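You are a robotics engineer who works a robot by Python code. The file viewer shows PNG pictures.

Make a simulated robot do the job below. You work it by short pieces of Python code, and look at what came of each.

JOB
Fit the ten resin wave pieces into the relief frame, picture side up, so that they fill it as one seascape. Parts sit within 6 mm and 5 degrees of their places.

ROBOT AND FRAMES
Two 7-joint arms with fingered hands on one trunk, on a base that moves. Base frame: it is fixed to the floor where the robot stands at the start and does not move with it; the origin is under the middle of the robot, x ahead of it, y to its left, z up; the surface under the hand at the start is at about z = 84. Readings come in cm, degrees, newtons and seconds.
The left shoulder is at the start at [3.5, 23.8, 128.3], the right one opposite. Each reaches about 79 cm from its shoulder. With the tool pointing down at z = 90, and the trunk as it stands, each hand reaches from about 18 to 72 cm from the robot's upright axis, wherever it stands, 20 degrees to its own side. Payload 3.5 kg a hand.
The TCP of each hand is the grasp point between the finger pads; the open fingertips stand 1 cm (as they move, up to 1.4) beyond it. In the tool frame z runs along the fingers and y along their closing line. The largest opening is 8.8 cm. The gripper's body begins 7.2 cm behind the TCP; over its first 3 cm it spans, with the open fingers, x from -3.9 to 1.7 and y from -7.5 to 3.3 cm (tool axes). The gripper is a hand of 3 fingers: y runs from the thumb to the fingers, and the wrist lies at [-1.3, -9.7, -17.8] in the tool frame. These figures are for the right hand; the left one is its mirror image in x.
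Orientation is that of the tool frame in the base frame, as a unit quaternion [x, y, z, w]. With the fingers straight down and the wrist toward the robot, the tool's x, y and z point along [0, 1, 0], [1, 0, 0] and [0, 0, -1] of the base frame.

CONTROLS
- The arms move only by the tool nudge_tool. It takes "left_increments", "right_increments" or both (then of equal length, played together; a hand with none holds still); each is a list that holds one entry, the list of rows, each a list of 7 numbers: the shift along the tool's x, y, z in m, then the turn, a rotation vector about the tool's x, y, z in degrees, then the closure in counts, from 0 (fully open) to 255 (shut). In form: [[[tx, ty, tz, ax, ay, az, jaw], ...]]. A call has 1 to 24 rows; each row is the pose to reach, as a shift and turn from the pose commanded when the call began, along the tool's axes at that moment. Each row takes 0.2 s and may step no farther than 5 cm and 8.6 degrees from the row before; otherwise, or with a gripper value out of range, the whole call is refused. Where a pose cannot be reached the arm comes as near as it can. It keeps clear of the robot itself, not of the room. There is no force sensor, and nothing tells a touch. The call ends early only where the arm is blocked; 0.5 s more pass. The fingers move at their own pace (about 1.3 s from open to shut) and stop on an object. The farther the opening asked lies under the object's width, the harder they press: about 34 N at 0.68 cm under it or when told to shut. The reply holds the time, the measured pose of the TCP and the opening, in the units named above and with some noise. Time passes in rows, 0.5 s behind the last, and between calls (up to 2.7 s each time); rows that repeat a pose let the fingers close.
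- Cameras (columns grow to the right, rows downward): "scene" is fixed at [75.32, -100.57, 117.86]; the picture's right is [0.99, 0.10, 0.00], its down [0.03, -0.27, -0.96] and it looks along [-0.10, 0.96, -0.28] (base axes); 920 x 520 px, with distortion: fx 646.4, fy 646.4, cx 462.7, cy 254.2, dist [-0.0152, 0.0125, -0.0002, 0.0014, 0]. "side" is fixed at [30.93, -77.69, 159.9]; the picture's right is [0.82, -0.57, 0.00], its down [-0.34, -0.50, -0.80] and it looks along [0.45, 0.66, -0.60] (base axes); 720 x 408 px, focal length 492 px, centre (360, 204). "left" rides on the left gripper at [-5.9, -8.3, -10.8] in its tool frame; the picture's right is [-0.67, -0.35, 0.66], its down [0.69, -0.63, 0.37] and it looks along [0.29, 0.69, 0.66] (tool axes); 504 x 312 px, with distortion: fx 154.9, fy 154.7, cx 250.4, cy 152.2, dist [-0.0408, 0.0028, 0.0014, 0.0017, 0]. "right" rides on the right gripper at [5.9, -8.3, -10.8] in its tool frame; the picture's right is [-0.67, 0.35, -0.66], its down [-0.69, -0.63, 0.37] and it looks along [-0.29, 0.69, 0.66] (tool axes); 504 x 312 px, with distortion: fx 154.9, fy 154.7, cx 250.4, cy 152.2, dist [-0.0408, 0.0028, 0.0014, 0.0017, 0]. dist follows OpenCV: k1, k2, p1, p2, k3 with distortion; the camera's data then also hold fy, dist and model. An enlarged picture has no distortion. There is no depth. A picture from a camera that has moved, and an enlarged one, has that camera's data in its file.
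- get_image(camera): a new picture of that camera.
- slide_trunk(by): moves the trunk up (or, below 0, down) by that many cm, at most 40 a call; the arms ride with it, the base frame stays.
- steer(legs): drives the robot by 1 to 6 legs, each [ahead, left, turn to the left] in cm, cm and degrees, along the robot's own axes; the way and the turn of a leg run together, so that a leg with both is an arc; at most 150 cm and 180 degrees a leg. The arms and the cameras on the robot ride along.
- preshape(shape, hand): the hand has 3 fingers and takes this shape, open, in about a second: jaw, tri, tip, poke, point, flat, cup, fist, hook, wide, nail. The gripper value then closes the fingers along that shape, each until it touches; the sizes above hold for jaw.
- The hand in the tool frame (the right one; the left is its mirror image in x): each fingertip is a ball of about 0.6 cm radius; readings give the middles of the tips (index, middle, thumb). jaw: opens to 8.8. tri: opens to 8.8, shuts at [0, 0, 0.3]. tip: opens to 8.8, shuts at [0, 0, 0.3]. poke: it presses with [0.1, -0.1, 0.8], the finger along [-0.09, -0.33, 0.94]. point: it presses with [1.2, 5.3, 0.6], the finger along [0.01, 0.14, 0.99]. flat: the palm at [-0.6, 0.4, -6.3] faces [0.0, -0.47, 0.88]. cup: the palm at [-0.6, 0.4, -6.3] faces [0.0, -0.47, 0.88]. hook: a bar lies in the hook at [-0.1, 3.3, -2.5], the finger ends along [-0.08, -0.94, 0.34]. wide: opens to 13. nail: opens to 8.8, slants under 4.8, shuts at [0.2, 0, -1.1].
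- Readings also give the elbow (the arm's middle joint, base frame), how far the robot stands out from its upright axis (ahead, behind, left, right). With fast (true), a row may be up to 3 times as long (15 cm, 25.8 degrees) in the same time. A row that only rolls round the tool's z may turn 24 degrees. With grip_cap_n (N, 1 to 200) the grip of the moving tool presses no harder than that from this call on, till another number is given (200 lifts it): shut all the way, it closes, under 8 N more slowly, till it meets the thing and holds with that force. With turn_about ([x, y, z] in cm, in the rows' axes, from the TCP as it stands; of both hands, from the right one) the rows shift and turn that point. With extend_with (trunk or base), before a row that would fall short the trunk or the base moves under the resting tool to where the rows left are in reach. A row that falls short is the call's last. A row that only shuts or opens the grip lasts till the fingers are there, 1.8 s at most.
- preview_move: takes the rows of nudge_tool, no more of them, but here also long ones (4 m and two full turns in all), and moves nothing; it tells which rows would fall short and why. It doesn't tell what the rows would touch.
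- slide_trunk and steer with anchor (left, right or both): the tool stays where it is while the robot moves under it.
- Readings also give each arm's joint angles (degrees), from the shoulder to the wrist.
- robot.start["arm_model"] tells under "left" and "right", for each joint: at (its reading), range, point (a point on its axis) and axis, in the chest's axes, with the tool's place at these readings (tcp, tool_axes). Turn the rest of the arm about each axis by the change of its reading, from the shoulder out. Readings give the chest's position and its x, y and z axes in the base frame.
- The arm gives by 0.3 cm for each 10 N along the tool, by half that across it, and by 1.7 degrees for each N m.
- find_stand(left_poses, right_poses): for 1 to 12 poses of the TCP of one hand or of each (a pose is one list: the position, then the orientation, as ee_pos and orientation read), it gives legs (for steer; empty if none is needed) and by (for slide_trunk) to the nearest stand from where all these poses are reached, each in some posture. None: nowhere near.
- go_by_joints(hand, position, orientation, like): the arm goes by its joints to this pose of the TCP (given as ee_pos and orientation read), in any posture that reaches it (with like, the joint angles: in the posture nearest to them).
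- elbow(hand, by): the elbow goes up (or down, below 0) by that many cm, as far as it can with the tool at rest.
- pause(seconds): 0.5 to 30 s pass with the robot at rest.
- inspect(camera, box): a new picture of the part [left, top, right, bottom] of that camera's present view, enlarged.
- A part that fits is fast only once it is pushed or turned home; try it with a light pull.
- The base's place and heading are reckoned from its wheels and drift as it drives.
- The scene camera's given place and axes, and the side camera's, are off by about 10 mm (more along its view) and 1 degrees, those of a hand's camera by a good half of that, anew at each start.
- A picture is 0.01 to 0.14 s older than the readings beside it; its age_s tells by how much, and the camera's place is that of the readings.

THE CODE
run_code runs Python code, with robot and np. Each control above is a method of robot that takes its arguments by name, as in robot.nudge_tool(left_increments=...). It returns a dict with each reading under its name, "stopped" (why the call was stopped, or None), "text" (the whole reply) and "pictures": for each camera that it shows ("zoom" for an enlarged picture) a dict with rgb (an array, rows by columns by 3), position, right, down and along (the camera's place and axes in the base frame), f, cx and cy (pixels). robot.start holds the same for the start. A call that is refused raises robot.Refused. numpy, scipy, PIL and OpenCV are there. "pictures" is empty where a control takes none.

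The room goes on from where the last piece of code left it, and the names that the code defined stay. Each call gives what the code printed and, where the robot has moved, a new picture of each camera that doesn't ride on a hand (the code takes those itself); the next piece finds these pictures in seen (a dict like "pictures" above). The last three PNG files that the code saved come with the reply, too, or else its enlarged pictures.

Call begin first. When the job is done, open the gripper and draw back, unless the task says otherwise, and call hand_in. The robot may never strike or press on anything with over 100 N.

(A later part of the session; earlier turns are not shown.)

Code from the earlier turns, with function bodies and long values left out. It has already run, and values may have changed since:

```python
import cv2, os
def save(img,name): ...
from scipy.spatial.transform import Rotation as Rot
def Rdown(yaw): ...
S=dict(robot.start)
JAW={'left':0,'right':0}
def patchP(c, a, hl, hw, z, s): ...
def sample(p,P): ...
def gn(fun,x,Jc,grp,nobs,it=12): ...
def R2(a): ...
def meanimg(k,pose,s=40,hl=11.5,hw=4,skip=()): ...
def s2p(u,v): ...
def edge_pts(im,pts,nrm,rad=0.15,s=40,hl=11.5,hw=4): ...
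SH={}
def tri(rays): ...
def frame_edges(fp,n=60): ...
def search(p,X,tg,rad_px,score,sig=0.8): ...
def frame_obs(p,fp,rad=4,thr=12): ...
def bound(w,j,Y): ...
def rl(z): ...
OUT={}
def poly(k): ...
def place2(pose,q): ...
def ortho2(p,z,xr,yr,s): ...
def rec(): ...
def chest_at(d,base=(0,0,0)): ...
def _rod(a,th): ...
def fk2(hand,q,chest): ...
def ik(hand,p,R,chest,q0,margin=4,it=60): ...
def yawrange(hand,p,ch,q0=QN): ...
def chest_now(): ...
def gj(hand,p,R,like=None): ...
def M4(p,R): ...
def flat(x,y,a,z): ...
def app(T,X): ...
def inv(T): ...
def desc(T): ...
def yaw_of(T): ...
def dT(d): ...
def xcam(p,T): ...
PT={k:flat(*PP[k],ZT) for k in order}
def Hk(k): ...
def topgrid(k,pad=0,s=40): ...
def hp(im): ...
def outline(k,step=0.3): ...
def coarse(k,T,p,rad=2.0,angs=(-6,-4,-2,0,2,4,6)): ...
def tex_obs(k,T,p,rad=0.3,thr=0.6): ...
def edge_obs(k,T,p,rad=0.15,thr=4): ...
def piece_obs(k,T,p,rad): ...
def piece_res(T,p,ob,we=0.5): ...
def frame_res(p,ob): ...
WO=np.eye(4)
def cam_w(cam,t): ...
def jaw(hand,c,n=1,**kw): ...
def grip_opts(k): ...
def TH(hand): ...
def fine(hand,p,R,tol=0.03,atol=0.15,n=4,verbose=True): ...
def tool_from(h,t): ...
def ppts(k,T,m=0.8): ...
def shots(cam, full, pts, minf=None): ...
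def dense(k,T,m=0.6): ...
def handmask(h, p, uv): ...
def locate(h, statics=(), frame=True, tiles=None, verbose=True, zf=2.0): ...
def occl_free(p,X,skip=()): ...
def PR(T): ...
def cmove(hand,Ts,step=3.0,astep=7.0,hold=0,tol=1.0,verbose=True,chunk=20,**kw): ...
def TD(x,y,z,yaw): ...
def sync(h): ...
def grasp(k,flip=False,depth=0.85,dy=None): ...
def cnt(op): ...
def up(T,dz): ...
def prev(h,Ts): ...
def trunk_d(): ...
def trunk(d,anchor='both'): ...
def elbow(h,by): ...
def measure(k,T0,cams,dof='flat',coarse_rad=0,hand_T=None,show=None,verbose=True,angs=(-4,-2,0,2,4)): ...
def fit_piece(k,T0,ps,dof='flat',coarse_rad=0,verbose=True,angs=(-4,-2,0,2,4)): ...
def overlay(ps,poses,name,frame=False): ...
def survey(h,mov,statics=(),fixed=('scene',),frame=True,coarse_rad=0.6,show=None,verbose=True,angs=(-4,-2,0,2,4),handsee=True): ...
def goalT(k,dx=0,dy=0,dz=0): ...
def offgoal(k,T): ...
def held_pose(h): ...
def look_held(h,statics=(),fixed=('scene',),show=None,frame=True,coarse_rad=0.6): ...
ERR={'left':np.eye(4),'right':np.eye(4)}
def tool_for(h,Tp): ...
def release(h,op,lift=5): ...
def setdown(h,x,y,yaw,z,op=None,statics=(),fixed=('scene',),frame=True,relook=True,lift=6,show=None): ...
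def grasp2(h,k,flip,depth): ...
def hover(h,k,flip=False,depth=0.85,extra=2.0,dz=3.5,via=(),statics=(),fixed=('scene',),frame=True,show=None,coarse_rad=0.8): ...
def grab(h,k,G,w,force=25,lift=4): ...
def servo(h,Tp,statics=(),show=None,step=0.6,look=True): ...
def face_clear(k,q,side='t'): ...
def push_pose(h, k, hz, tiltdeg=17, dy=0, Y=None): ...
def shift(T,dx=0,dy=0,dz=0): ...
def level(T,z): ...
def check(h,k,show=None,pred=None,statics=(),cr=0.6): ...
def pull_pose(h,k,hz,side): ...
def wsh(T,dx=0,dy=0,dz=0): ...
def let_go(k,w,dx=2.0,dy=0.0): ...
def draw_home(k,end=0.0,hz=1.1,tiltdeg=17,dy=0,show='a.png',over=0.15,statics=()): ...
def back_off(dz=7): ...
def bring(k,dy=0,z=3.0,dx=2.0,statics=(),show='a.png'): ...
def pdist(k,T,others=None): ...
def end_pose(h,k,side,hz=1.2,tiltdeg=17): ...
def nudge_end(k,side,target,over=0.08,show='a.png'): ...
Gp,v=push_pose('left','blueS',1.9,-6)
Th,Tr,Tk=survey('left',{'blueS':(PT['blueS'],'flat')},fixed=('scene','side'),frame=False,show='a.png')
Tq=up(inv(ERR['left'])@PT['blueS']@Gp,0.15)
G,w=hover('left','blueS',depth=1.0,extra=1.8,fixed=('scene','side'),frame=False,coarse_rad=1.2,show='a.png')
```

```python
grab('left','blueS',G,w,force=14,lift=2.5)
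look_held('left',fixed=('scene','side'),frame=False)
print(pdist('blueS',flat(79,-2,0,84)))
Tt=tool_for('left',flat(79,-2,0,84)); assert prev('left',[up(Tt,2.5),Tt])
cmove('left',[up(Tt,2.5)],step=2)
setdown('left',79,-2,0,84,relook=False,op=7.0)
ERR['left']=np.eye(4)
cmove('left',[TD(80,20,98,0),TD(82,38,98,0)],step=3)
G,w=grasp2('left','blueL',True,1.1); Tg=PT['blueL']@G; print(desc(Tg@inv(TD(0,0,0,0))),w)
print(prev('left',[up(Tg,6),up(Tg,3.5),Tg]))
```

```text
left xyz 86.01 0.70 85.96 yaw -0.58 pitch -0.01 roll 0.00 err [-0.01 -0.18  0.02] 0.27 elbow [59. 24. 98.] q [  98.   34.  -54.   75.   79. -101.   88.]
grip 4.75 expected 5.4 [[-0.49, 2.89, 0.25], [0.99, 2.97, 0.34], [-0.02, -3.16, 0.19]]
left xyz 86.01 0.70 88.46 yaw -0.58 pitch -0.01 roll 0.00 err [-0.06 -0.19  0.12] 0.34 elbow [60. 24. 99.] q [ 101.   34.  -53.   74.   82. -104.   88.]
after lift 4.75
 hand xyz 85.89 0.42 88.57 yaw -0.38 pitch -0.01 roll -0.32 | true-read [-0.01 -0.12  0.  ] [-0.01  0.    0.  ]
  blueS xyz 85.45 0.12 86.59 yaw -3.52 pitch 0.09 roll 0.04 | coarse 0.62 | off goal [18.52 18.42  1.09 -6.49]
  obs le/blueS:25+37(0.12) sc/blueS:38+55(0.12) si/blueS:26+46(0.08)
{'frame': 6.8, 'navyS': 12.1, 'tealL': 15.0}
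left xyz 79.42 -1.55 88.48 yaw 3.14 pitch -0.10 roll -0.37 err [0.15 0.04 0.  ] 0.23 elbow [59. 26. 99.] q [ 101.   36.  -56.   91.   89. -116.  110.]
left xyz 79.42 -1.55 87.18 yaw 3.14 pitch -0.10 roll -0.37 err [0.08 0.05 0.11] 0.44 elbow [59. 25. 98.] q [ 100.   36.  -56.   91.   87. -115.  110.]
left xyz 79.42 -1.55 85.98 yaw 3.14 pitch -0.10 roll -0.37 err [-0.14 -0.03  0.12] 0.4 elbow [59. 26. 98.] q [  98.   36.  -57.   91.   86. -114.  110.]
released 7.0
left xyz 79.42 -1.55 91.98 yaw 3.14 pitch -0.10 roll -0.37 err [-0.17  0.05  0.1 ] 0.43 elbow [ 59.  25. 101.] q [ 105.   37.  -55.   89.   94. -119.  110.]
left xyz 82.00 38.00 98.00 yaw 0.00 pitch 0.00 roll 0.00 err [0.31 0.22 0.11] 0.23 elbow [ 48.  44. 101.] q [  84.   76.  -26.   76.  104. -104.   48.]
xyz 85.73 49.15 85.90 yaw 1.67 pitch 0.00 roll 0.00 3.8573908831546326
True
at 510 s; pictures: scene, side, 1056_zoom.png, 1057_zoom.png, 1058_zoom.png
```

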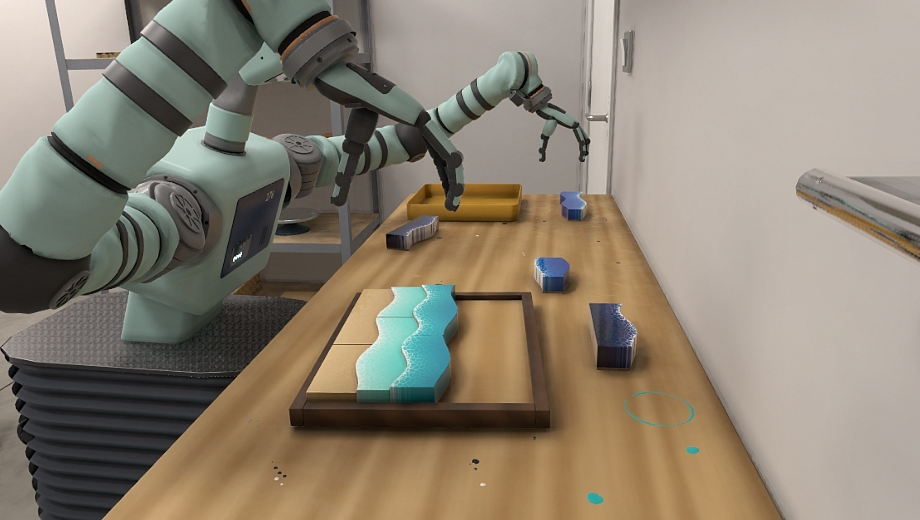

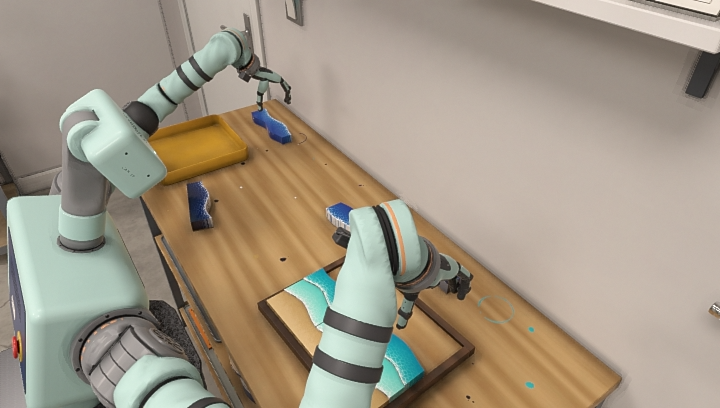

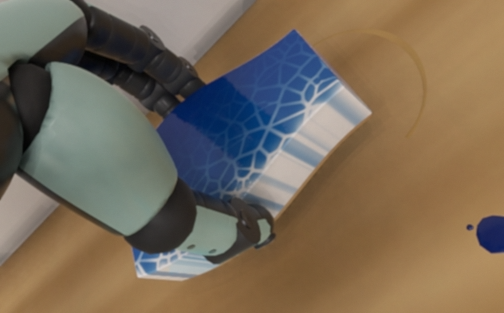

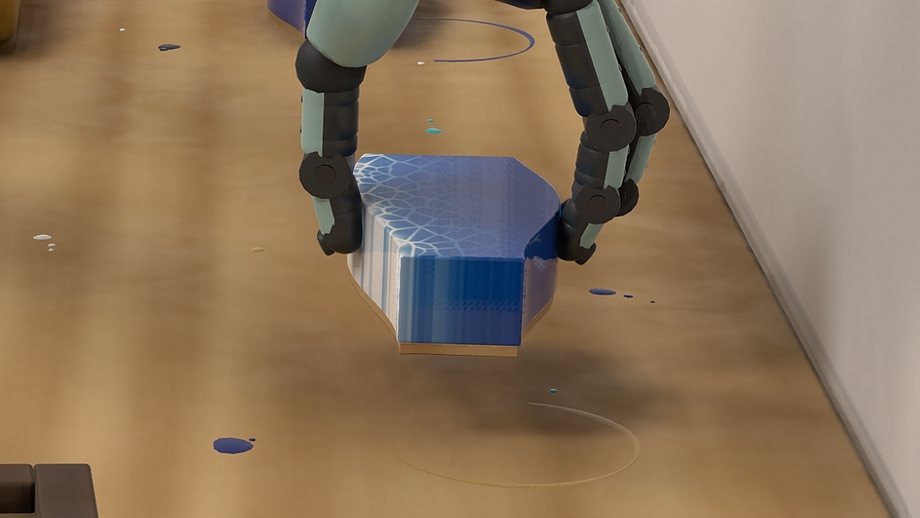

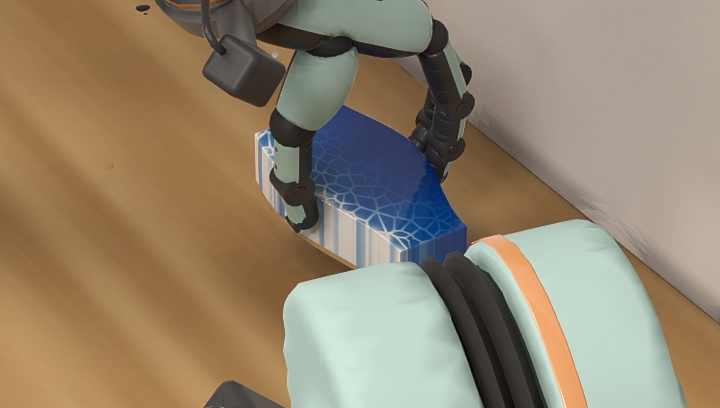

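```python
elbow('left',4)
cmove('left',[up(Tg,7)],step=2.5)
G,w=hover('left','blueL',flip=True,depth=1.1,extra=2.2,fixed=('scene','side'),frame=False)
assert S['left_elbow'][2]>97.5
grab('left','blueL',G,w,force=15,lift=4)
look_held('left',fixed=('scene','side'),frame=False,show='a.png')
```

```text
elbow left None [45.78, 45.12, 104.91] [ 93.  83. -47.  77. 109. -91.  44.]
left xyz 85.73 49.15 92.90 yaw 1.67 pitch 0.00 roll 0.00 err [0.24 0.01 0.09] 0.33 elbow [ 49.  43. 103.] q [ 91.  74. -43.  45. 106. -85.  16.]
left xyz 85.73 49.15 89.40 yaw 1.67 pitch 0.00 roll 0.00 err [0.13 0.1  0.18] 0.33 elbow [ 48.  43. 101.] q [ 85.  75. -42.  48. 105. -79.  16.]
 hand xyz 85.94 48.99 89.45 yaw 1.50 pitch 0.19 roll -0.04 | true-read [ 0.11 -0.15 -0.06] [-0.01  0.   -0.02]
  blueL xyz 85.62 48.72 84.00 yaw 179.73 pitch 0.00 roll 0.00 | coarse 0.88 | off goal [ 21.42  81.82  -1.5  176.16]
  obs le/blueL:59+74(0.08) sc/blueL:81+92(0.15) si/blueL:70+82(0.12)
left xyz 85.62 49.30 85.96 yaw 1.67 pitch -0.00 roll 0.01 err [ 0.08  0.   -0.08] 0.39 elbow [ 48.  44. 100.] q [ 80.  75. -42.  51. 104. -74.  15.]
grip 3.46 expected 3.86 [[-0.51, 2.36, 0.28], [0.92, 2.07, 0.25], [-0.04, -2.42, 0.17]]
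left xyz 85.62 49.30 89.96 yaw 1.67 pitch -0.00 roll 0.01 err [0.11 0.14 0.17] 0.33 elbow [ 48.  44. 101.] q [ 85.  76. -41.  49. 105. -80.  16.]
after lift 3.32
 hand xyz 85.83 49.21 89.87 yaw 1.49 pitch -0.21 roll 0.01 | true-read [ 0.12 -0.24 -0.01] [-0.06  0.01  0.01]
  blueL xyz 85.62 48.78 88.03 yaw 179.89 pitch 0.28 roll -0.57 | coarse 0.63 | off goal [ 21.43  81.87   2.53 176.33]
  obs le/blueL:57+44(0.07) sc/blueL:81+79(0.07) si/blueL:65+72(0.08)
at 518 s; pictures: scene, side, a.png
```

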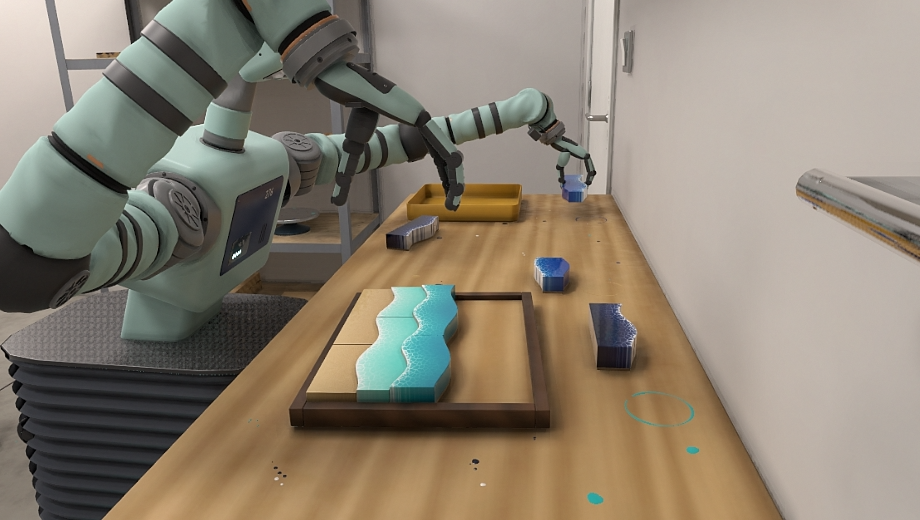

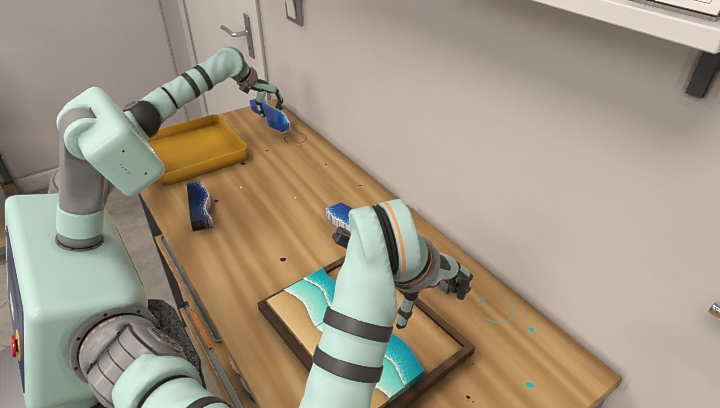

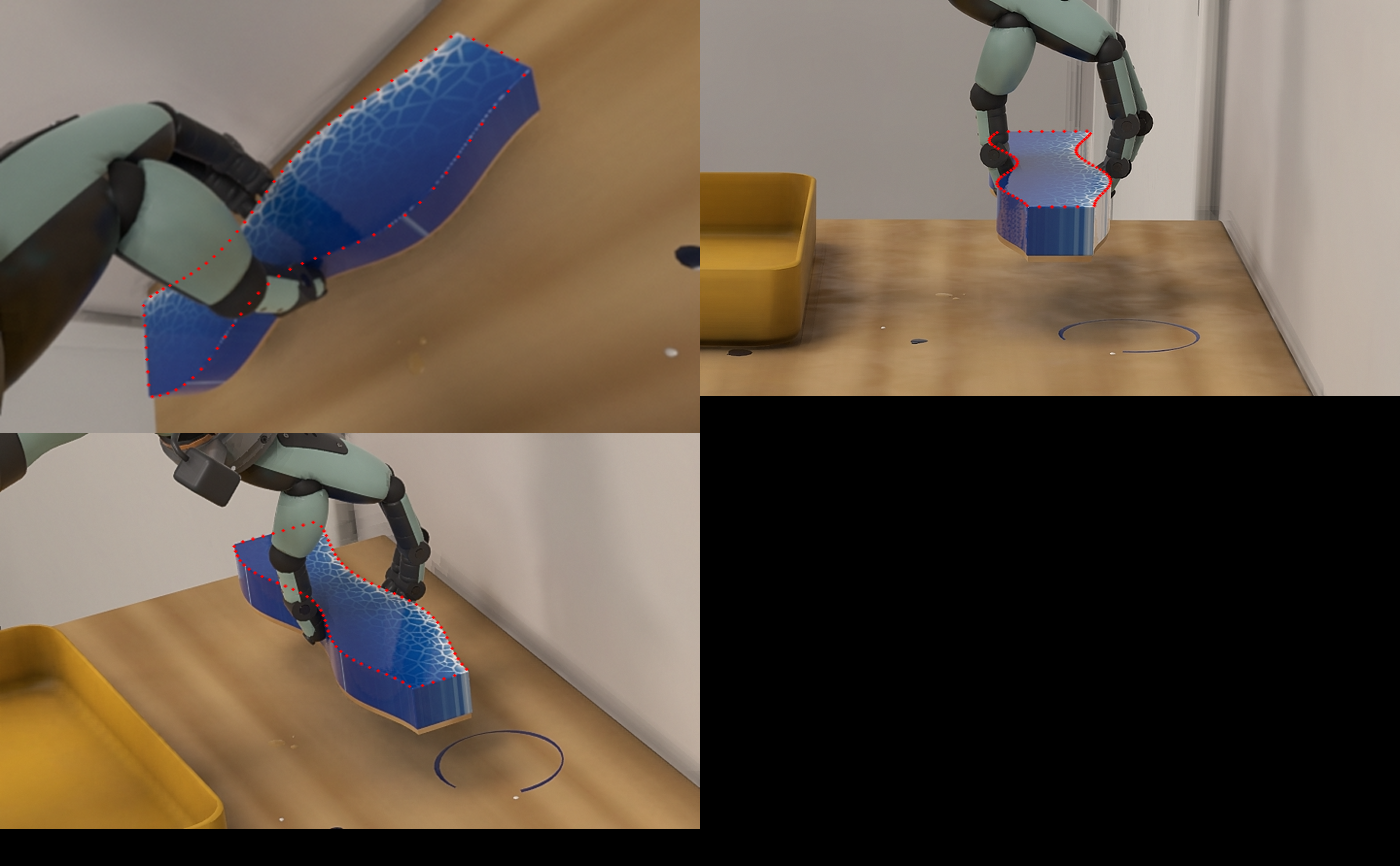

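```python
ERR['left']=np.eye(4)
cmove('left',[TD(84,42,93,0),TD(80,24,95,-15),TD(72,14,96,-40)],step=2.5)
trunk(-10)
print(pdist('blueL',flat(60,0,80,84)))
Tt=tool_for('left',flat(60,0,80,84)); assert prev('left',[TD(64,5,94,-80),up(Tt,3),Tt])
cmove('left',[TD(64,5,94,-80),up(Tt,3)],step=2.5,hold=1)
look_held('left',fixed=('scene','side'))
setdown('left',60,0,80,84,relook=False,op=5.9)
cmove('left',[TD(64,15,98,-50),TD(68,40,104,0)],step=3)
trunk(-15)
ERR['right']=np.eye(4)
G,w=hover('right','blueS',depth=1.0,extra=1.8,via=[TD(72,-25,100,0),TD(78,-5,95,5)],fixed=('scene','side'),frame=False,show='a.png')
```

```text
left xyz 72.00 14.00 96.00 yaw -40.00 pitch 0.00 roll 0.00 err [ 0.07 -0.12  0.11] 0.43 elbow [ 49.  43. 104.] q [ 96.  76. -46. 110. 118. -88.  46.]
trunk -10.0 None [] L [71.95, 13.87, 96.03] [ 44.  41. 113.] R [64.2, -46.14, 106.95] [ 33. -53. 107.]
{'blueS': 6.1, 'frame': 8.6, 'tealL': 11.1}
left xyz 60.41 -0.29 88.83 yaw -98.40 pitch 0.08 roll -0.56 err [-0.12  0.06  0.32] 0.2 elbow [ 47.  34. 107.] q [ 63.  40. -58.  95. 113. -75. -20.]
 hand xyz 60.28 -0.45 89.07 yaw -98.18 pitch 0.06 roll -0.50 | true-read [-0.06 -0.15  0.05] [-0.01 -0.   -0.06]
  blueL xyz 59.83 -0.18 87.17 yaw 79.27 pitch 0.01 roll -1.23 | coarse 0.69 | off goal [-7.06 34.43  1.67 75.71]
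  obs le/frame:0+60(0.06) le/blueL:56+45(0.12) sc/blueL:66+83(0.16) si/blueL:64+84(0.17)
left xyz 60.54 -0.12 87.03 yaw -97.41 pitch 0.13 roll -1.73 err [-0.06 -0.    0.07] 0.43 elbow [ 47.  33. 106.] q [ 62.  39. -59.  93. 112. -74. -22.]
left xyz 60.54 -0.12 85.83 yaw -97.41 pitch 0.13 roll -1.73 err [0.04 0.01 0.24] 0.43 elbow [ 46.  33. 105.] q [ 60.  38. -59.  92. 112. -73. -24.]
released 5.96
left xyz 60.54 -0.12 91.83 yaw -97.41 pitch 0.13 roll -1.73 err [ 0.01 -0.01  0.31] 0.37 elbow [ 48.  34. 109.] q [ 66.  42. -58.  96. 117. -77. -17.]
left xyz 68.00 40.00 104.00 yaw 0.00 pitch 0.00 roll 0.00 err [0.17 0.07 0.  ] 0.3 elbow [ 30.  49. 122.] q [ 56.  95. -48. 100. 100. -63.  44.]
trunk -15.0 None [] L [68.12, 40.06, 104.07] [ 31.  49. 120.] R [63.95, -45.99, 107.08] [ 34. -54. 106.]
right xyz 79.20 -1.38 89.50 yaw 4.14 pitch 0.00 roll 0.00 err [ 0.21 -0.05 -0.07] 0.54 elbow [ 52. -25. 101.] q [ 75.  15. -43.  70.  56. -98.  80.]
 hand xyz 79.51 -1.45 89.42 yaw 4.09 pitch -0.05 roll -0.43 | true-read [ 0.21 -0.14 -0.1 ] [-0.01  0.01 -0.  ]
  blueS xyz 78.92 -1.90 84.00 yaw -0.46 pitch 0.00 roll 0.00 | coarse 0.78 | off goal [11.89 16.77 -1.5  -3.43]
  obs ri/blueS:28+44(0.10) sc/blueS:38+54(0.13) si/blueS:33+51(0.09)
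at 547 s; pictures: scene, side, a.png
```

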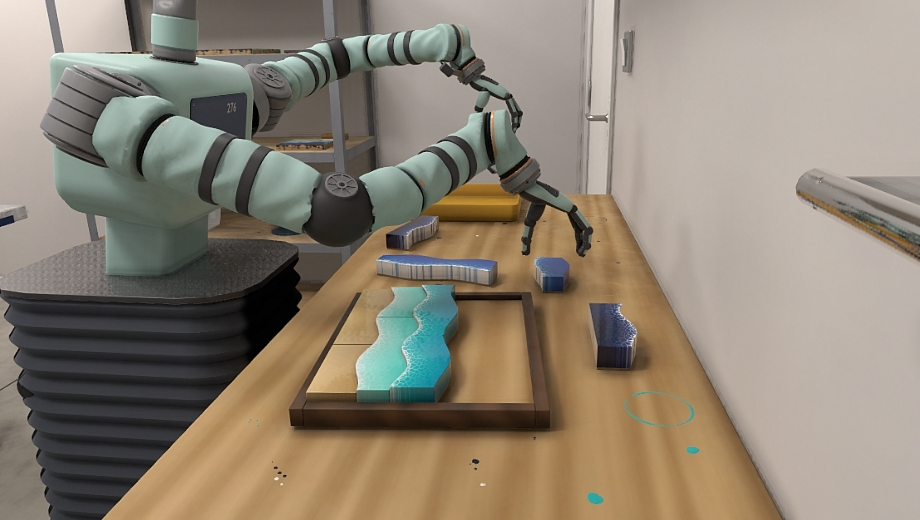

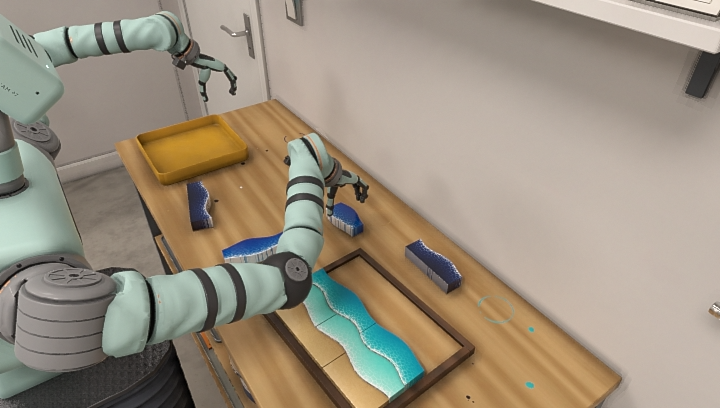

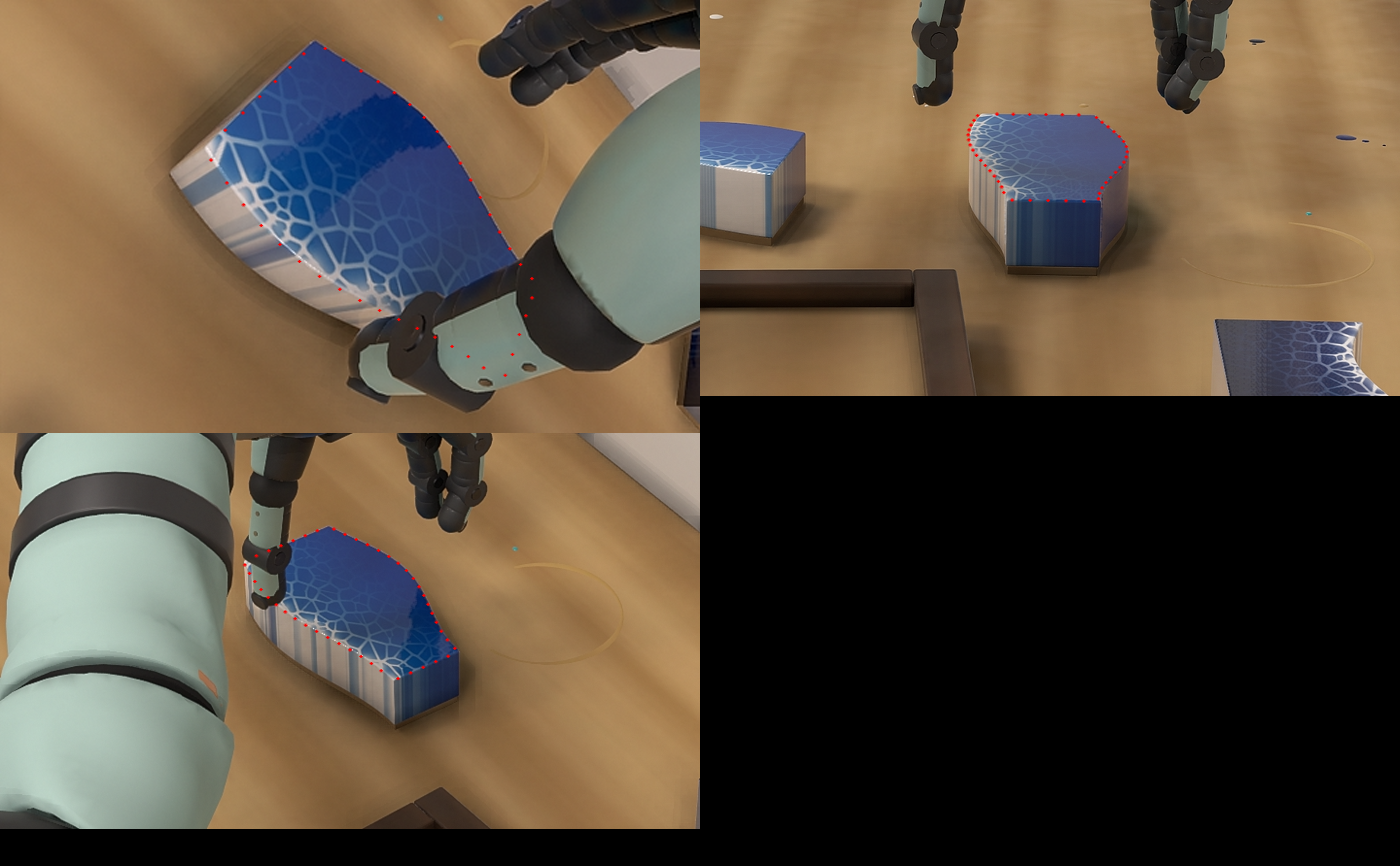

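```python
def settle(k,dx,dy,z,tol=0.06,n=4,statics=(),atol=0.6):
    for i in range(n):
        servo('right',goalT(k,dx,dy,z),statics=statics); o=offgoal(k,PT[k])
        if abs(o[1]-dy)<tol and abs(o[0]-dx)<2*tol and abs(o[3])<atol: return o
    return o
grab('right','blueS',G,w,force=14,lift=6)
cmove('right',[TD(74,-14,96,5)],step=3)
trunk(-6)
bring('blueS',dy=-0.1,z=3.2,dx=1.85,statics=['tealL'],show=None)
settle('blueS',1.85,-0.08,1.1)
servo('right',goalT('blueS',1.85,-0.02,0.3))
o=offgoal('blueS',PT['blueS']); assert o[2]<0.45 and abs(o[1])<0.15
let_go('blueS',w,dx=1.85,dy=0.03)
draw_home('blueS',end=-0.3,hz=1.5,over=0.08)
```

```text
right xyz 78.92 -1.14 86.10 yaw 3.68 pitch -0.01 roll 0.01 err [ 0.01 -0.02 -0.1 ] 0.36 elbow [ 51. -25. 100.] q [ 72.  14. -45.  69.  53. -94.  80.]
grip 4.81 expected 5.45 [[0.56, 3.24, 0.31], [-0.9, 3.09, 0.32], [0.01, -2.98, 0.33]]
right xyz 78.92 -1.14 92.10 yaw 3.68 pitch -0.01 roll 0.01 err [ 0.15 -0.19 -0.13] 0.31 elbow [ 52. -25. 102.] q [  76.   15.  -40.   72.   59. -104.   82.]
after lift 4.83
right xyz 74.00 -14.00 96.00 yaw 5.00 pitch 0.00 roll 0.00 err [ 0.11 -0.12 -0.2 ] 0.34 elbow [ 49. -37. 100.] q [  64.   34.  -31.  101.   76. -119.   86.]
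trunk -6.0 None [] L [68.34, 40.18, 103.9] [ 31.  49. 125.] R [74.2, -14.33, 95.75] [ 44. -36. 107.]
right xyz 70.01 -18.68 90.70 yaw 7.11 pitch 0.00 roll 0.00 err [0.09 0.1  0.02] 0.29 elbow [ 40. -41. 103.] q [ 42.  37. -38. 100.  55. -90.  69.]
 hand xyz 69.96 -18.61 90.69 yaw 7.41 pitch -0.35 roll 0.09 | true-read [ 0.14 -0.19 -0.04] [-0.04 -0.04  0.01]
  blueS xyz 69.68 -19.10 88.66 yaw 4.54 pitch 0.16 roll 1.17 | coarse 0.47 | off goal [1.7  0.12 3.16 1.57]
  obs ri/frame:0+5(0.43) ri/frame:0+11(0.80) ri/frame:0+20(0.21) ri/tealL:40+66(0.27) ri/blueS:23+30(0.25) sc/blueS:34+53(0.20)
 hand xyz 70.19 -18.82 88.67 yaw 5.69 pitch -0.31 roll -1.42 | true-read [ 0.09 -0.1  -0.  ] [-0.01 -0.01  0.01]
  blueS xyz 69.83 -19.28 86.68 yaw 1.00 pitch -0.26 roll -0.81 | coarse 0.00 | off goal [ 1.84 -0.08  1.18 -1.97]
  obs ri/frame:0+24(0.13) ri/blueS:23+33(0.16) sc/blueS:26+55(0.23)
 hand xyz 70.23 -18.81 88.57 yaw 7.59 pitch -0.40 roll -0.46 | true-read [ 0.1  -0.07 -0.11] [-0.03  0.   -0.08]
  blueS xyz 69.87 -19.31 86.60 yaw 3.67 pitch -0.34 roll -0.62 | coarse 0.00 | off goal [ 1.87 -0.1   1.1   0.69]
  obs ri/frame:0+9(0.25) ri/frame:0+42(0.42) ri/blueS:23+34(0.19) sc/blueS:31+55(0.21)
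 hand xyz 70.08 -18.88 88.63 yaw 7.29 pitch 0.21 roll 0.58 | true-read [ 0.07 -0.06 -0.1 ] [-0.03 -0.07  0.06]
  blueS xyz 69.75 -19.39 86.62 yaw 3.30 pitch -0.14 roll 0.06 | coarse 0.00 | off goal [ 1.76 -0.18  1.12  0.33]
  obs ri/frame:0+4(0.13) ri/frame:0+10(0.15) ri/frame:0+49(0.56) ri/blueS:23+26(0.13) sc/blueS:35+55(0.17)
 hand xyz 70.28 -18.82 88.49 yaw 6.79 pitch 0.39 roll 0.07 | true-read [ 0.08 -0.2  -0.02] [-0.04 -0.04  0.04]
  blueS xyz 69.88 -19.31 86.53 yaw 2.85 pitch 0.27 roll -0.24 | coarse 0.00 | off goal [ 1.88 -0.1   1.03 -0.12]
  obs ri/frame:0+10(0.18) ri/frame:0+46(0.41) ri/blueS:23+36(0.25) sc/blueS:30+55(0.19)
 hand xyz 70.22 -18.74 87.86 yaw 6.74 pitch 0.05 roll 0.47 | true-read [ 0.1  -0.11 -0.02] [-0.01 -0.01  0.01]
  blueS xyz 69.85 -19.21 85.88 yaw 2.84 pitch -0.08 roll 0.25 | coarse 0.00 | off goal [ 1.86 -0.01  0.38 -0.13]
  obs ri/frame:0+8(0.13) ri/frame:0+43(0.19) ri/blueS:23+36(0.25) sc/blueS:35+55(0.18)
released 6.24
right xyz 70.11 -18.58 92.00 yaw 6.85 pitch 0.15 roll 0.24 err [-0.04 -0.19 -0.05] 0.34 elbow [ 40. -41. 104.] q [ 43.  38. -36. 100.  58. -92.  69.]
push [ 3.482 -7.208] [-5.855  1.748  4.531]
 hand xyz 69.32 -18.09 91.33 yaw -3.99 pitch 16.81 roll 0.03 | true-read [ 0.04 -0.13 -0.05] [ 0.01 -0.02 -0.01]
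  blueS xyz 69.84 -19.27 85.50 yaw 4.70 pitch 0.00 roll 0.00 | coarse 0.79 | off goal [ 1.84 -0.06  0.    1.73]
  obs ri/frame:0+47(0.19) ri/blueS:33+36(0.09) sc/blueS:36+51(0.19)
 hand xyz 67.02 -18.31 88.63 yaw -2.49 pitch 16.88 roll -0.12 | true-read [ 0.14 -0.18 -0.13] [-0.    0.02 -0.01]
  blueS xyz 68.03 -19.51 85.50 yaw 8.17 pitch 0.00 roll 0.00 | coarse 0.69 | off goal [ 0.03 -0.2   0.    5.19]
  obs ri/frame:0+26(0.17) ri/blueS:24+38(0.17) sc/blueS:35+53(0.10)
 hand xyz 66.62 -18.35 88.61 yaw -2.58 pitch 16.98 roll -0.08 | true-read [ 0.19 -0.08 -0.09] [-0.    0.01  0.02]
  blueS xyz 67.73 -19.49 85.50 yaw 4.80 pitch 0.00 roll 0.00 | coarse 0.69 | off goal [-0.27 -0.16  0.    1.83]
  obs ri/frame:0+29(0.18) ri/blueS:24+30(0.11) sc/blueS:35+55(0.12)
[[0.51, 5.11, 0.09], [-0.9, 5.1, 0.33], [0.03, -5.01, 0.11]] [41.74, -39.05, 103.76]
at 570 s; pictures: scene, side, a.png
```

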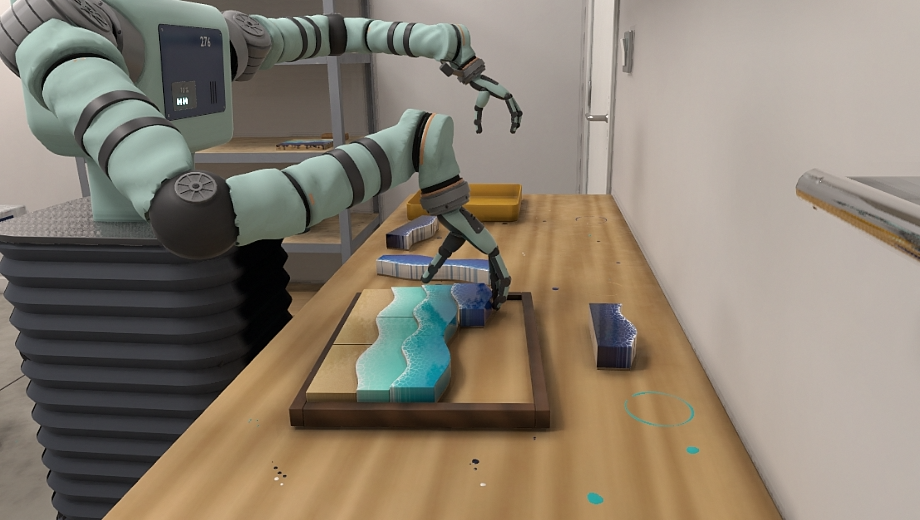

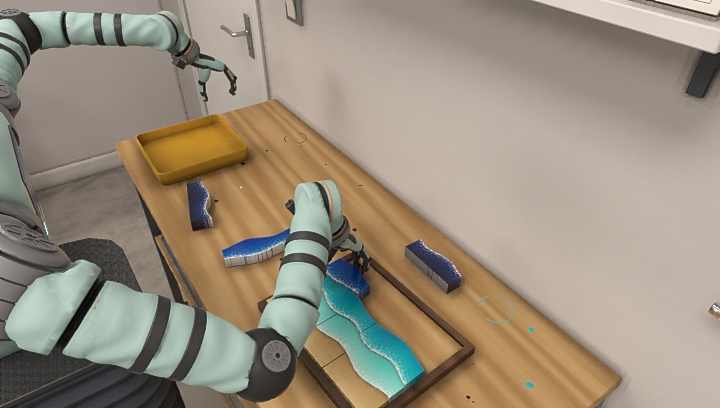

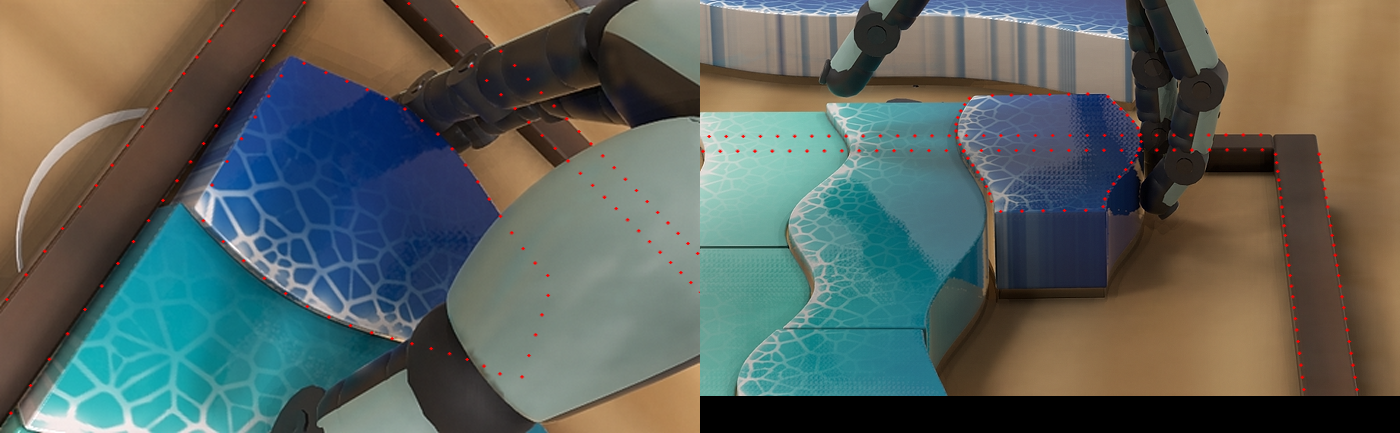

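```python
def end_pose(h,k,side,hz=1.3,tiltdeg=17,yaw=66,xo=0.35):
    tips=np.array(S[h+'_fingertips'])[:2]; j=0 if side=='r' else -1; sg=-1 if side=='r' else 1
    Xm=(OUT[k]['t'][j,0]+OUT[k]['b'][j,0])/2+xo; Ye=OUT[k]['t'][j,1]
    R=Rot.from_euler('z',sg*yaw,degrees=True)*Rot.from_euler('y',tiltdeg,degrees=True)*Rdown(0)
    q=R.apply(tips); f=q[np.argmin(sg*q[:,1])]
    T=M4(np.array([Xm,Ye+sg*0.6,hz])-f,R); print('tips',app(T,S[h+'_fingertips']).round(2).tolist(),'clear of near edge',Xm-OUT[k]['b'][j,0]); return T,sg
back_off(5)
nudge_end('blueS','r',0.04)
```

```text
tips [[0.5, -5.52, 1.3], [-0.68, -6.31, 1.29], [-3.76, 2.84, 4.43]] clear of near edge 1.9189915627018475
right xyz 66.08 -21.92 91.07 yaw -61.20 pitch 17.00 roll -0.00 err [-0.1  -0.04 -0.16] 0.44 elbow [ 43. -40. 107.] q [  52.   38.  -45.   94.   93. -137.  161.]
 hand xyz 66.05 -22.15 91.07 yaw -61.50 pitch 17.25 roll -0.56 | true-read [ 0.08 -0.42  0.18] [-0.12  0.22 -0.04]
  blueS xyz 67.73 -19.47 85.50 yaw 4.80 pitch 0.00 roll 0.00 | coarse 0.91 | off goal [-0.27 -0.14  0.    1.83]
  obs ri/frame:0+91(0.21) ri/frame:0+46(0.38) ri/blueS:39+29(0.36) sc/blueS:6+44(0.38)
 hand xyz 66.00 -21.45 88.48 yaw -61.02 pitch 16.79 roll 0.53 | true-read [ 0.14 -0.36 -0.06] [-0.04 -0.04 -0.15]
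  blueS xyz 67.75 -19.46 85.50 yaw 4.76 pitch 0.00 roll 0.00 | coarse 0.00 | off goal [-0.25 -0.14  0.    1.79]
  obs ri/frame:0+111(0.10) ri/frame:0+28(2.63) ri/blueS:39+55(0.17) sc/blueS:6+42(0.37)
 hand xyz 65.98 -21.14 88.46 yaw -61.08 pitch 16.69 roll 0.65 | true-read [ 0.06 -0.16  0.07] [-0.04 -0.02 -0.07]
  blueS xyz 67.74 -19.31 85.50 yaw 4.52 pitch 0.00 roll 0.00 | coarse 0.00 | off goal [-0.25  0.01  0.    1.55]
  obs ri/frame:0+97(0.12) ri/frame:0+29(0.20) ri/blueS:39+54(0.25) sc/blueS:5+41(0.50)
 hand xyz 65.98 -21.05 88.50 yaw -61.10 pitch 16.76 roll 0.54 | true-read [ 0.15 -0.21 -0.12] [-0.05 -0.01 -0.05]
  blueS xyz 67.74 -19.32 85.50 yaw 4.54 pitch 0.00 roll 0.00 | coarse 0.00 | off goal [-0.25  0.01  0.    1.57]
  obs ri/frame:0+103(0.19) ri/frame:0+29(0.20) ri/blueS:39+43(0.14) sc/blueS:7+39(0.42)
 hand xyz 66.01 -21.02 88.54 yaw -61.15 pitch 16.72 roll 0.56 | true-read [ 0.16 -0.18 -0.1 ] [-0.06 -0.03 -0.03]
  blueS xyz 67.69 -19.29 85.50 yaw 3.82 pitch 0.00 roll 0.00 | coarse 0.00 | off goal [-0.3   0.03  0.    0.85]
  obs ri/frame:0+105(0.16) ri/frame:0+29(0.21) ri/blueS:39+45(0.14) sc/blueS:5+40(0.54)
at 579 s; pictures: scene, side, a.png
```

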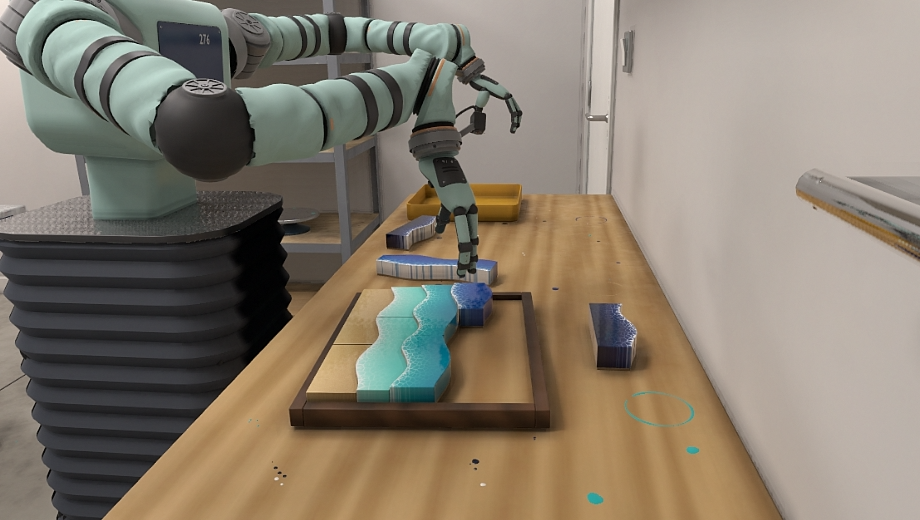

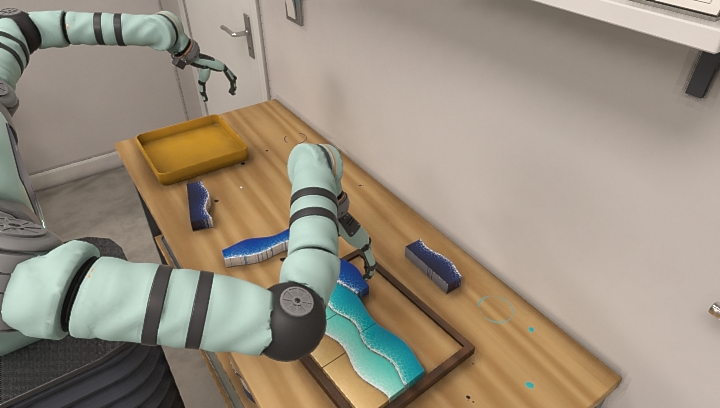

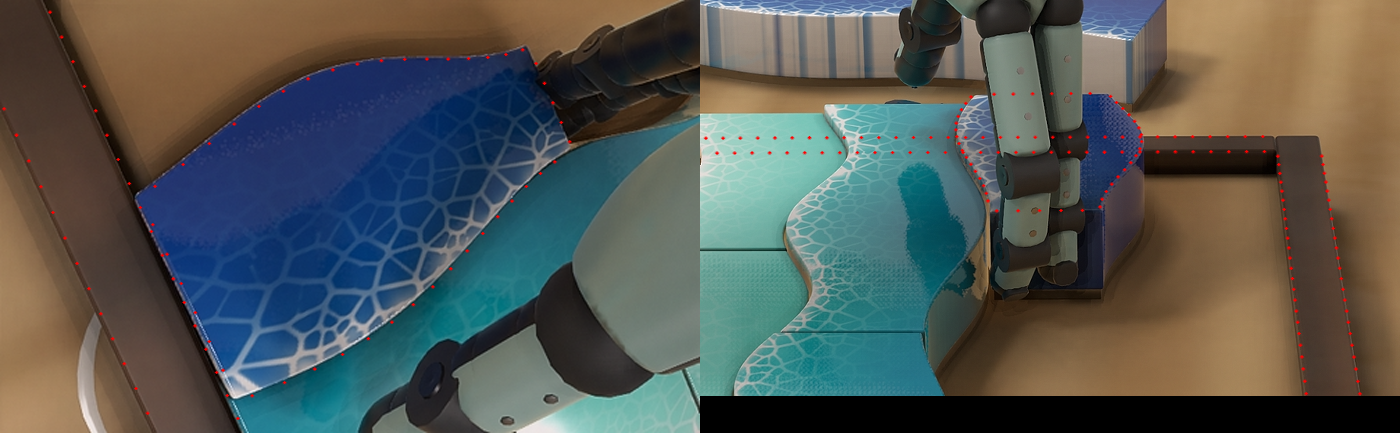

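```python
ERR['right']=np.eye(4)
G,w=hover('right','blueL',depth=1.1,extra=2.2,via=[TD(68,-20,98,0),TD(62,-5,95,60)],fixed=('scene',),frame=True)
grab('right','blueL',G,w,force=15,lift=6.5)
cmove('right',[TD(66,-18,95,40),TD(70,-32,95,5)],step=3)
bring('blueL',dy=-0.1,z=3.3,dx=1.85,statics=['blueS'])
```

```text
right xyz 60.40 -0.19 89.40 yaw 81.92 pitch 0.00 roll 0.00 err [ 0.07 -0.27 -0.07] 0.52 elbow [ 44. -34. 106.] q [ 54.  27. -53.  91.  89. -74.  -2.]
 hand xyz 60.44 -0.27 89.50 yaw 81.98 pitch 0.14 roll -0.32 | true-read [-0.06 -0.09  0.02] [ 0.04  0.06 -0.06]
  blueL xyz 60.00 0.10 84.00 yaw 79.67 pitch 0.00 roll 0.00 | coarse 0.75 | off goal [-6.87 34.71 -1.5  76.11]
  obs ri/blueL:62+67(0.13) sc/blueL:81+85(0.15)
right xyz 60.47 -0.00 85.88 yaw 81.65 pitch 0.03 roll -0.06 err [-0.12 -0.29  0.04] 0.39 elbow [ 43. -34. 104.] q [ 50.  24. -53.  87.  86. -71.  -6.]
grip 3.47 expected 3.86 [[0.51, 2.38, 0.28], [-0.87, 2.24, 0.26], [-0.02, -2.32, 0.15]]
right xyz 60.47 -0.00 92.38 yaw 81.65 pitch 0.03 roll -0.06 err [-0.05 -0.27 -0.01] 0.32 elbow [ 45. -35. 107.] q [ 56.  28. -52.  94.  91. -77.   3.]
after lift 3.23
right xyz 70.00 -32.00 95.00 yaw 5.00 pitch 0.00 roll 0.00 err [-0.07 -0.35 -0.13] 0.29 elbow [ 36. -50. 111.] q [ 41.  61. -36. 101.  70. -77.  59.]
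right xyz 70.57 -34.60 90.70 yaw 5.48 pitch 0.00 roll 0.00 err [-0.04 -0.23 -0.13] 0.6 elbow [ 35. -50. 110.] q [ 37.  59. -36.  95.  66. -69.  52.]
 hand xyz 70.43 -34.87 90.58 yaw 5.00 pitch 0.29 roll 0.05 | true-read [ 0.   -0.06 -0.03] [0.01 0.11 0.04]
  blueL xyz 70.27 -34.41 88.69 yaw 3.31 pitch 1.05 roll -1.45 | coarse 0.33 | off goal [ 1.45 -0.33  3.19 -0.25]
  obs ri/frame:0+43(0.21) ri/frame:0+29(0.04) ri/frame:0+14(0.83) ri/blueS:31+38(0.25) ri/blueL:31+49(0.19) ri/blueL:25+10(0.26) sc/blueL:77+81(0.22)
at 594 s; pictures: scene, side, a.png
```

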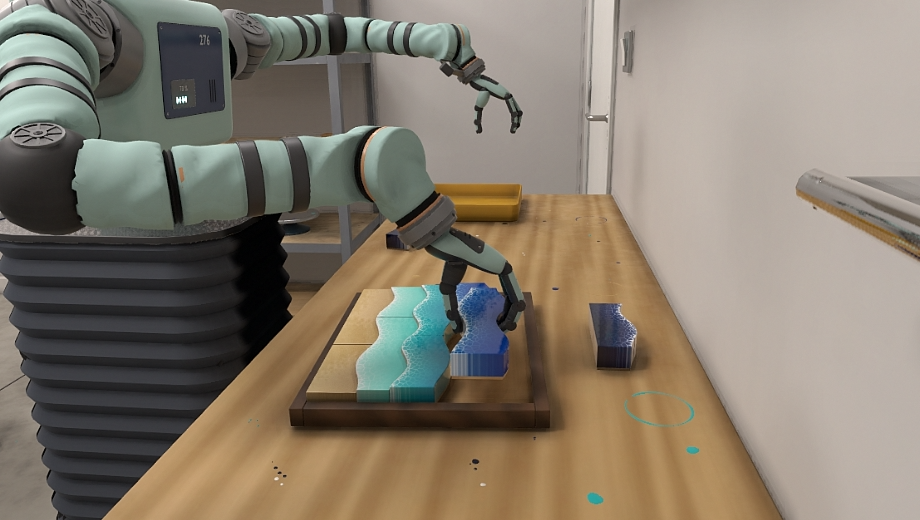

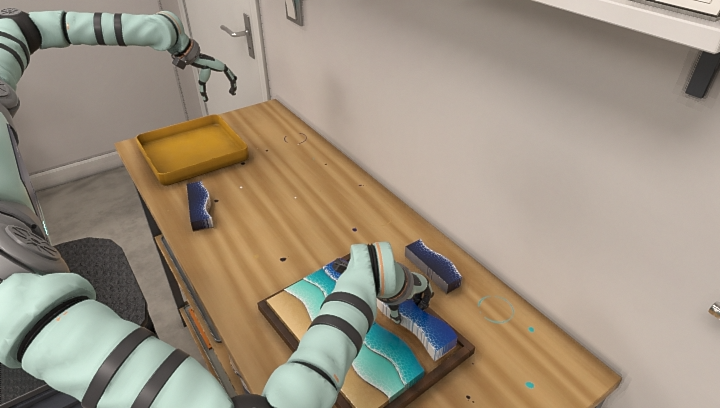

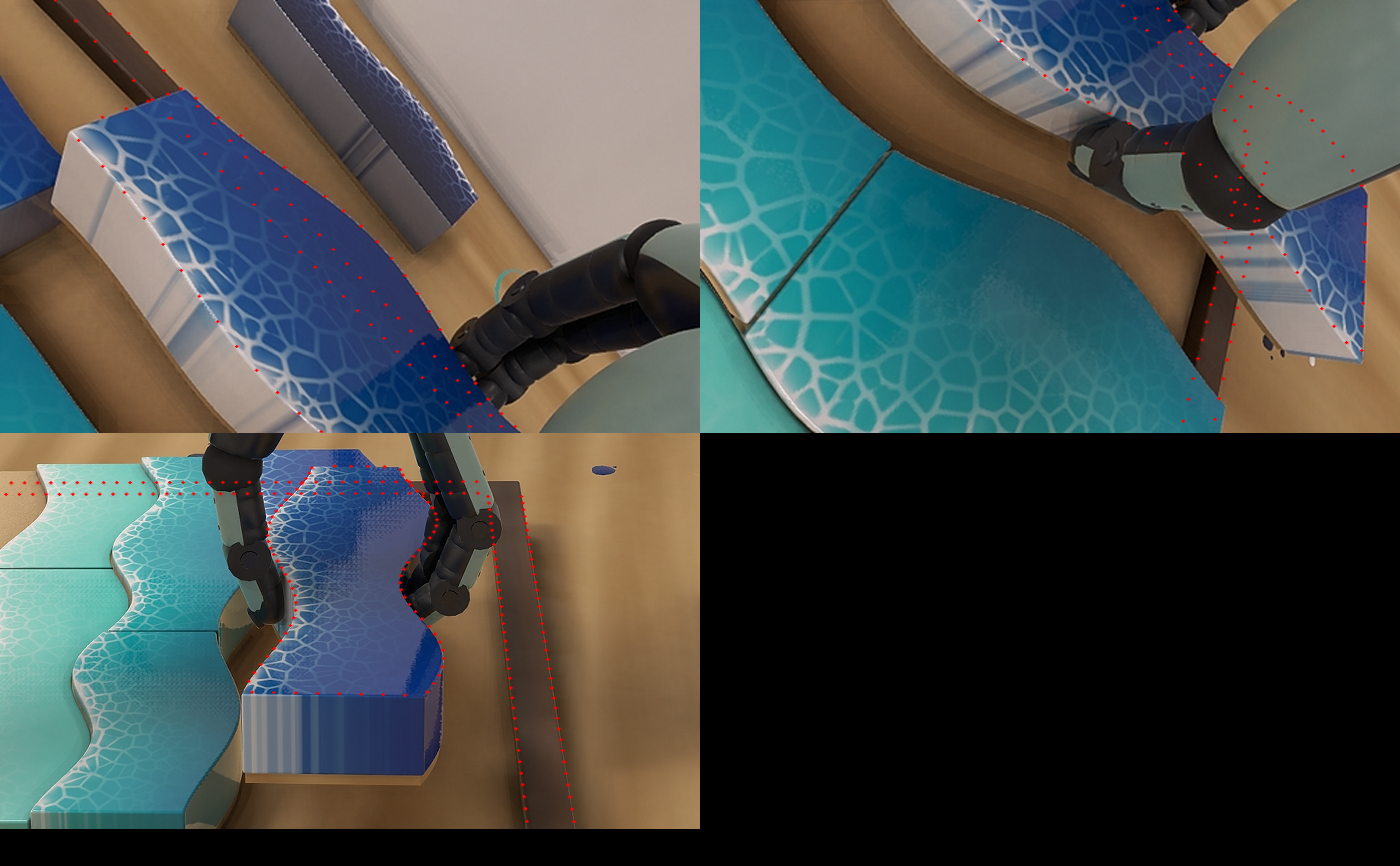

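```python
def end_zoom(k,cams,T,hand_T=None):
    ims=[]
    for c in cams:
        raw=robot.get_image(camera=c)['pictures'][c] if c in('left','right') else robot.start['pictures'][c]
        Ec=ERR[c]@inv(WO) if c in('left','right') else np.eye(4); full=xcam(cam_w(c,raw),Ec)
        for sd in('l','r'):
            P=patchP((0,SH[k][sd]),0,1.5,3.2,Hk(k),80); ts=shots(c,full,app(T,P[::40,::40].reshape(-1,3)),1.0)
            if not ts: continue
            im,m=sample(xcam(cam_w(c,ts[0]),Ec),app(T,P)); 
            for v in range(0,im.shape[0],24): im[v:v+6,119:121]=(255,0,0)
            cv2.putText(im,c+' '+sd,(2,14),0,0.5,(255,255,255),1); ims.append(im)
    save(np.hstack(ims),'e.png')
end_zoom('blueL',['right','scene'],PT['blueL'])
```

```text
at 594 s; pictures: e.png
```

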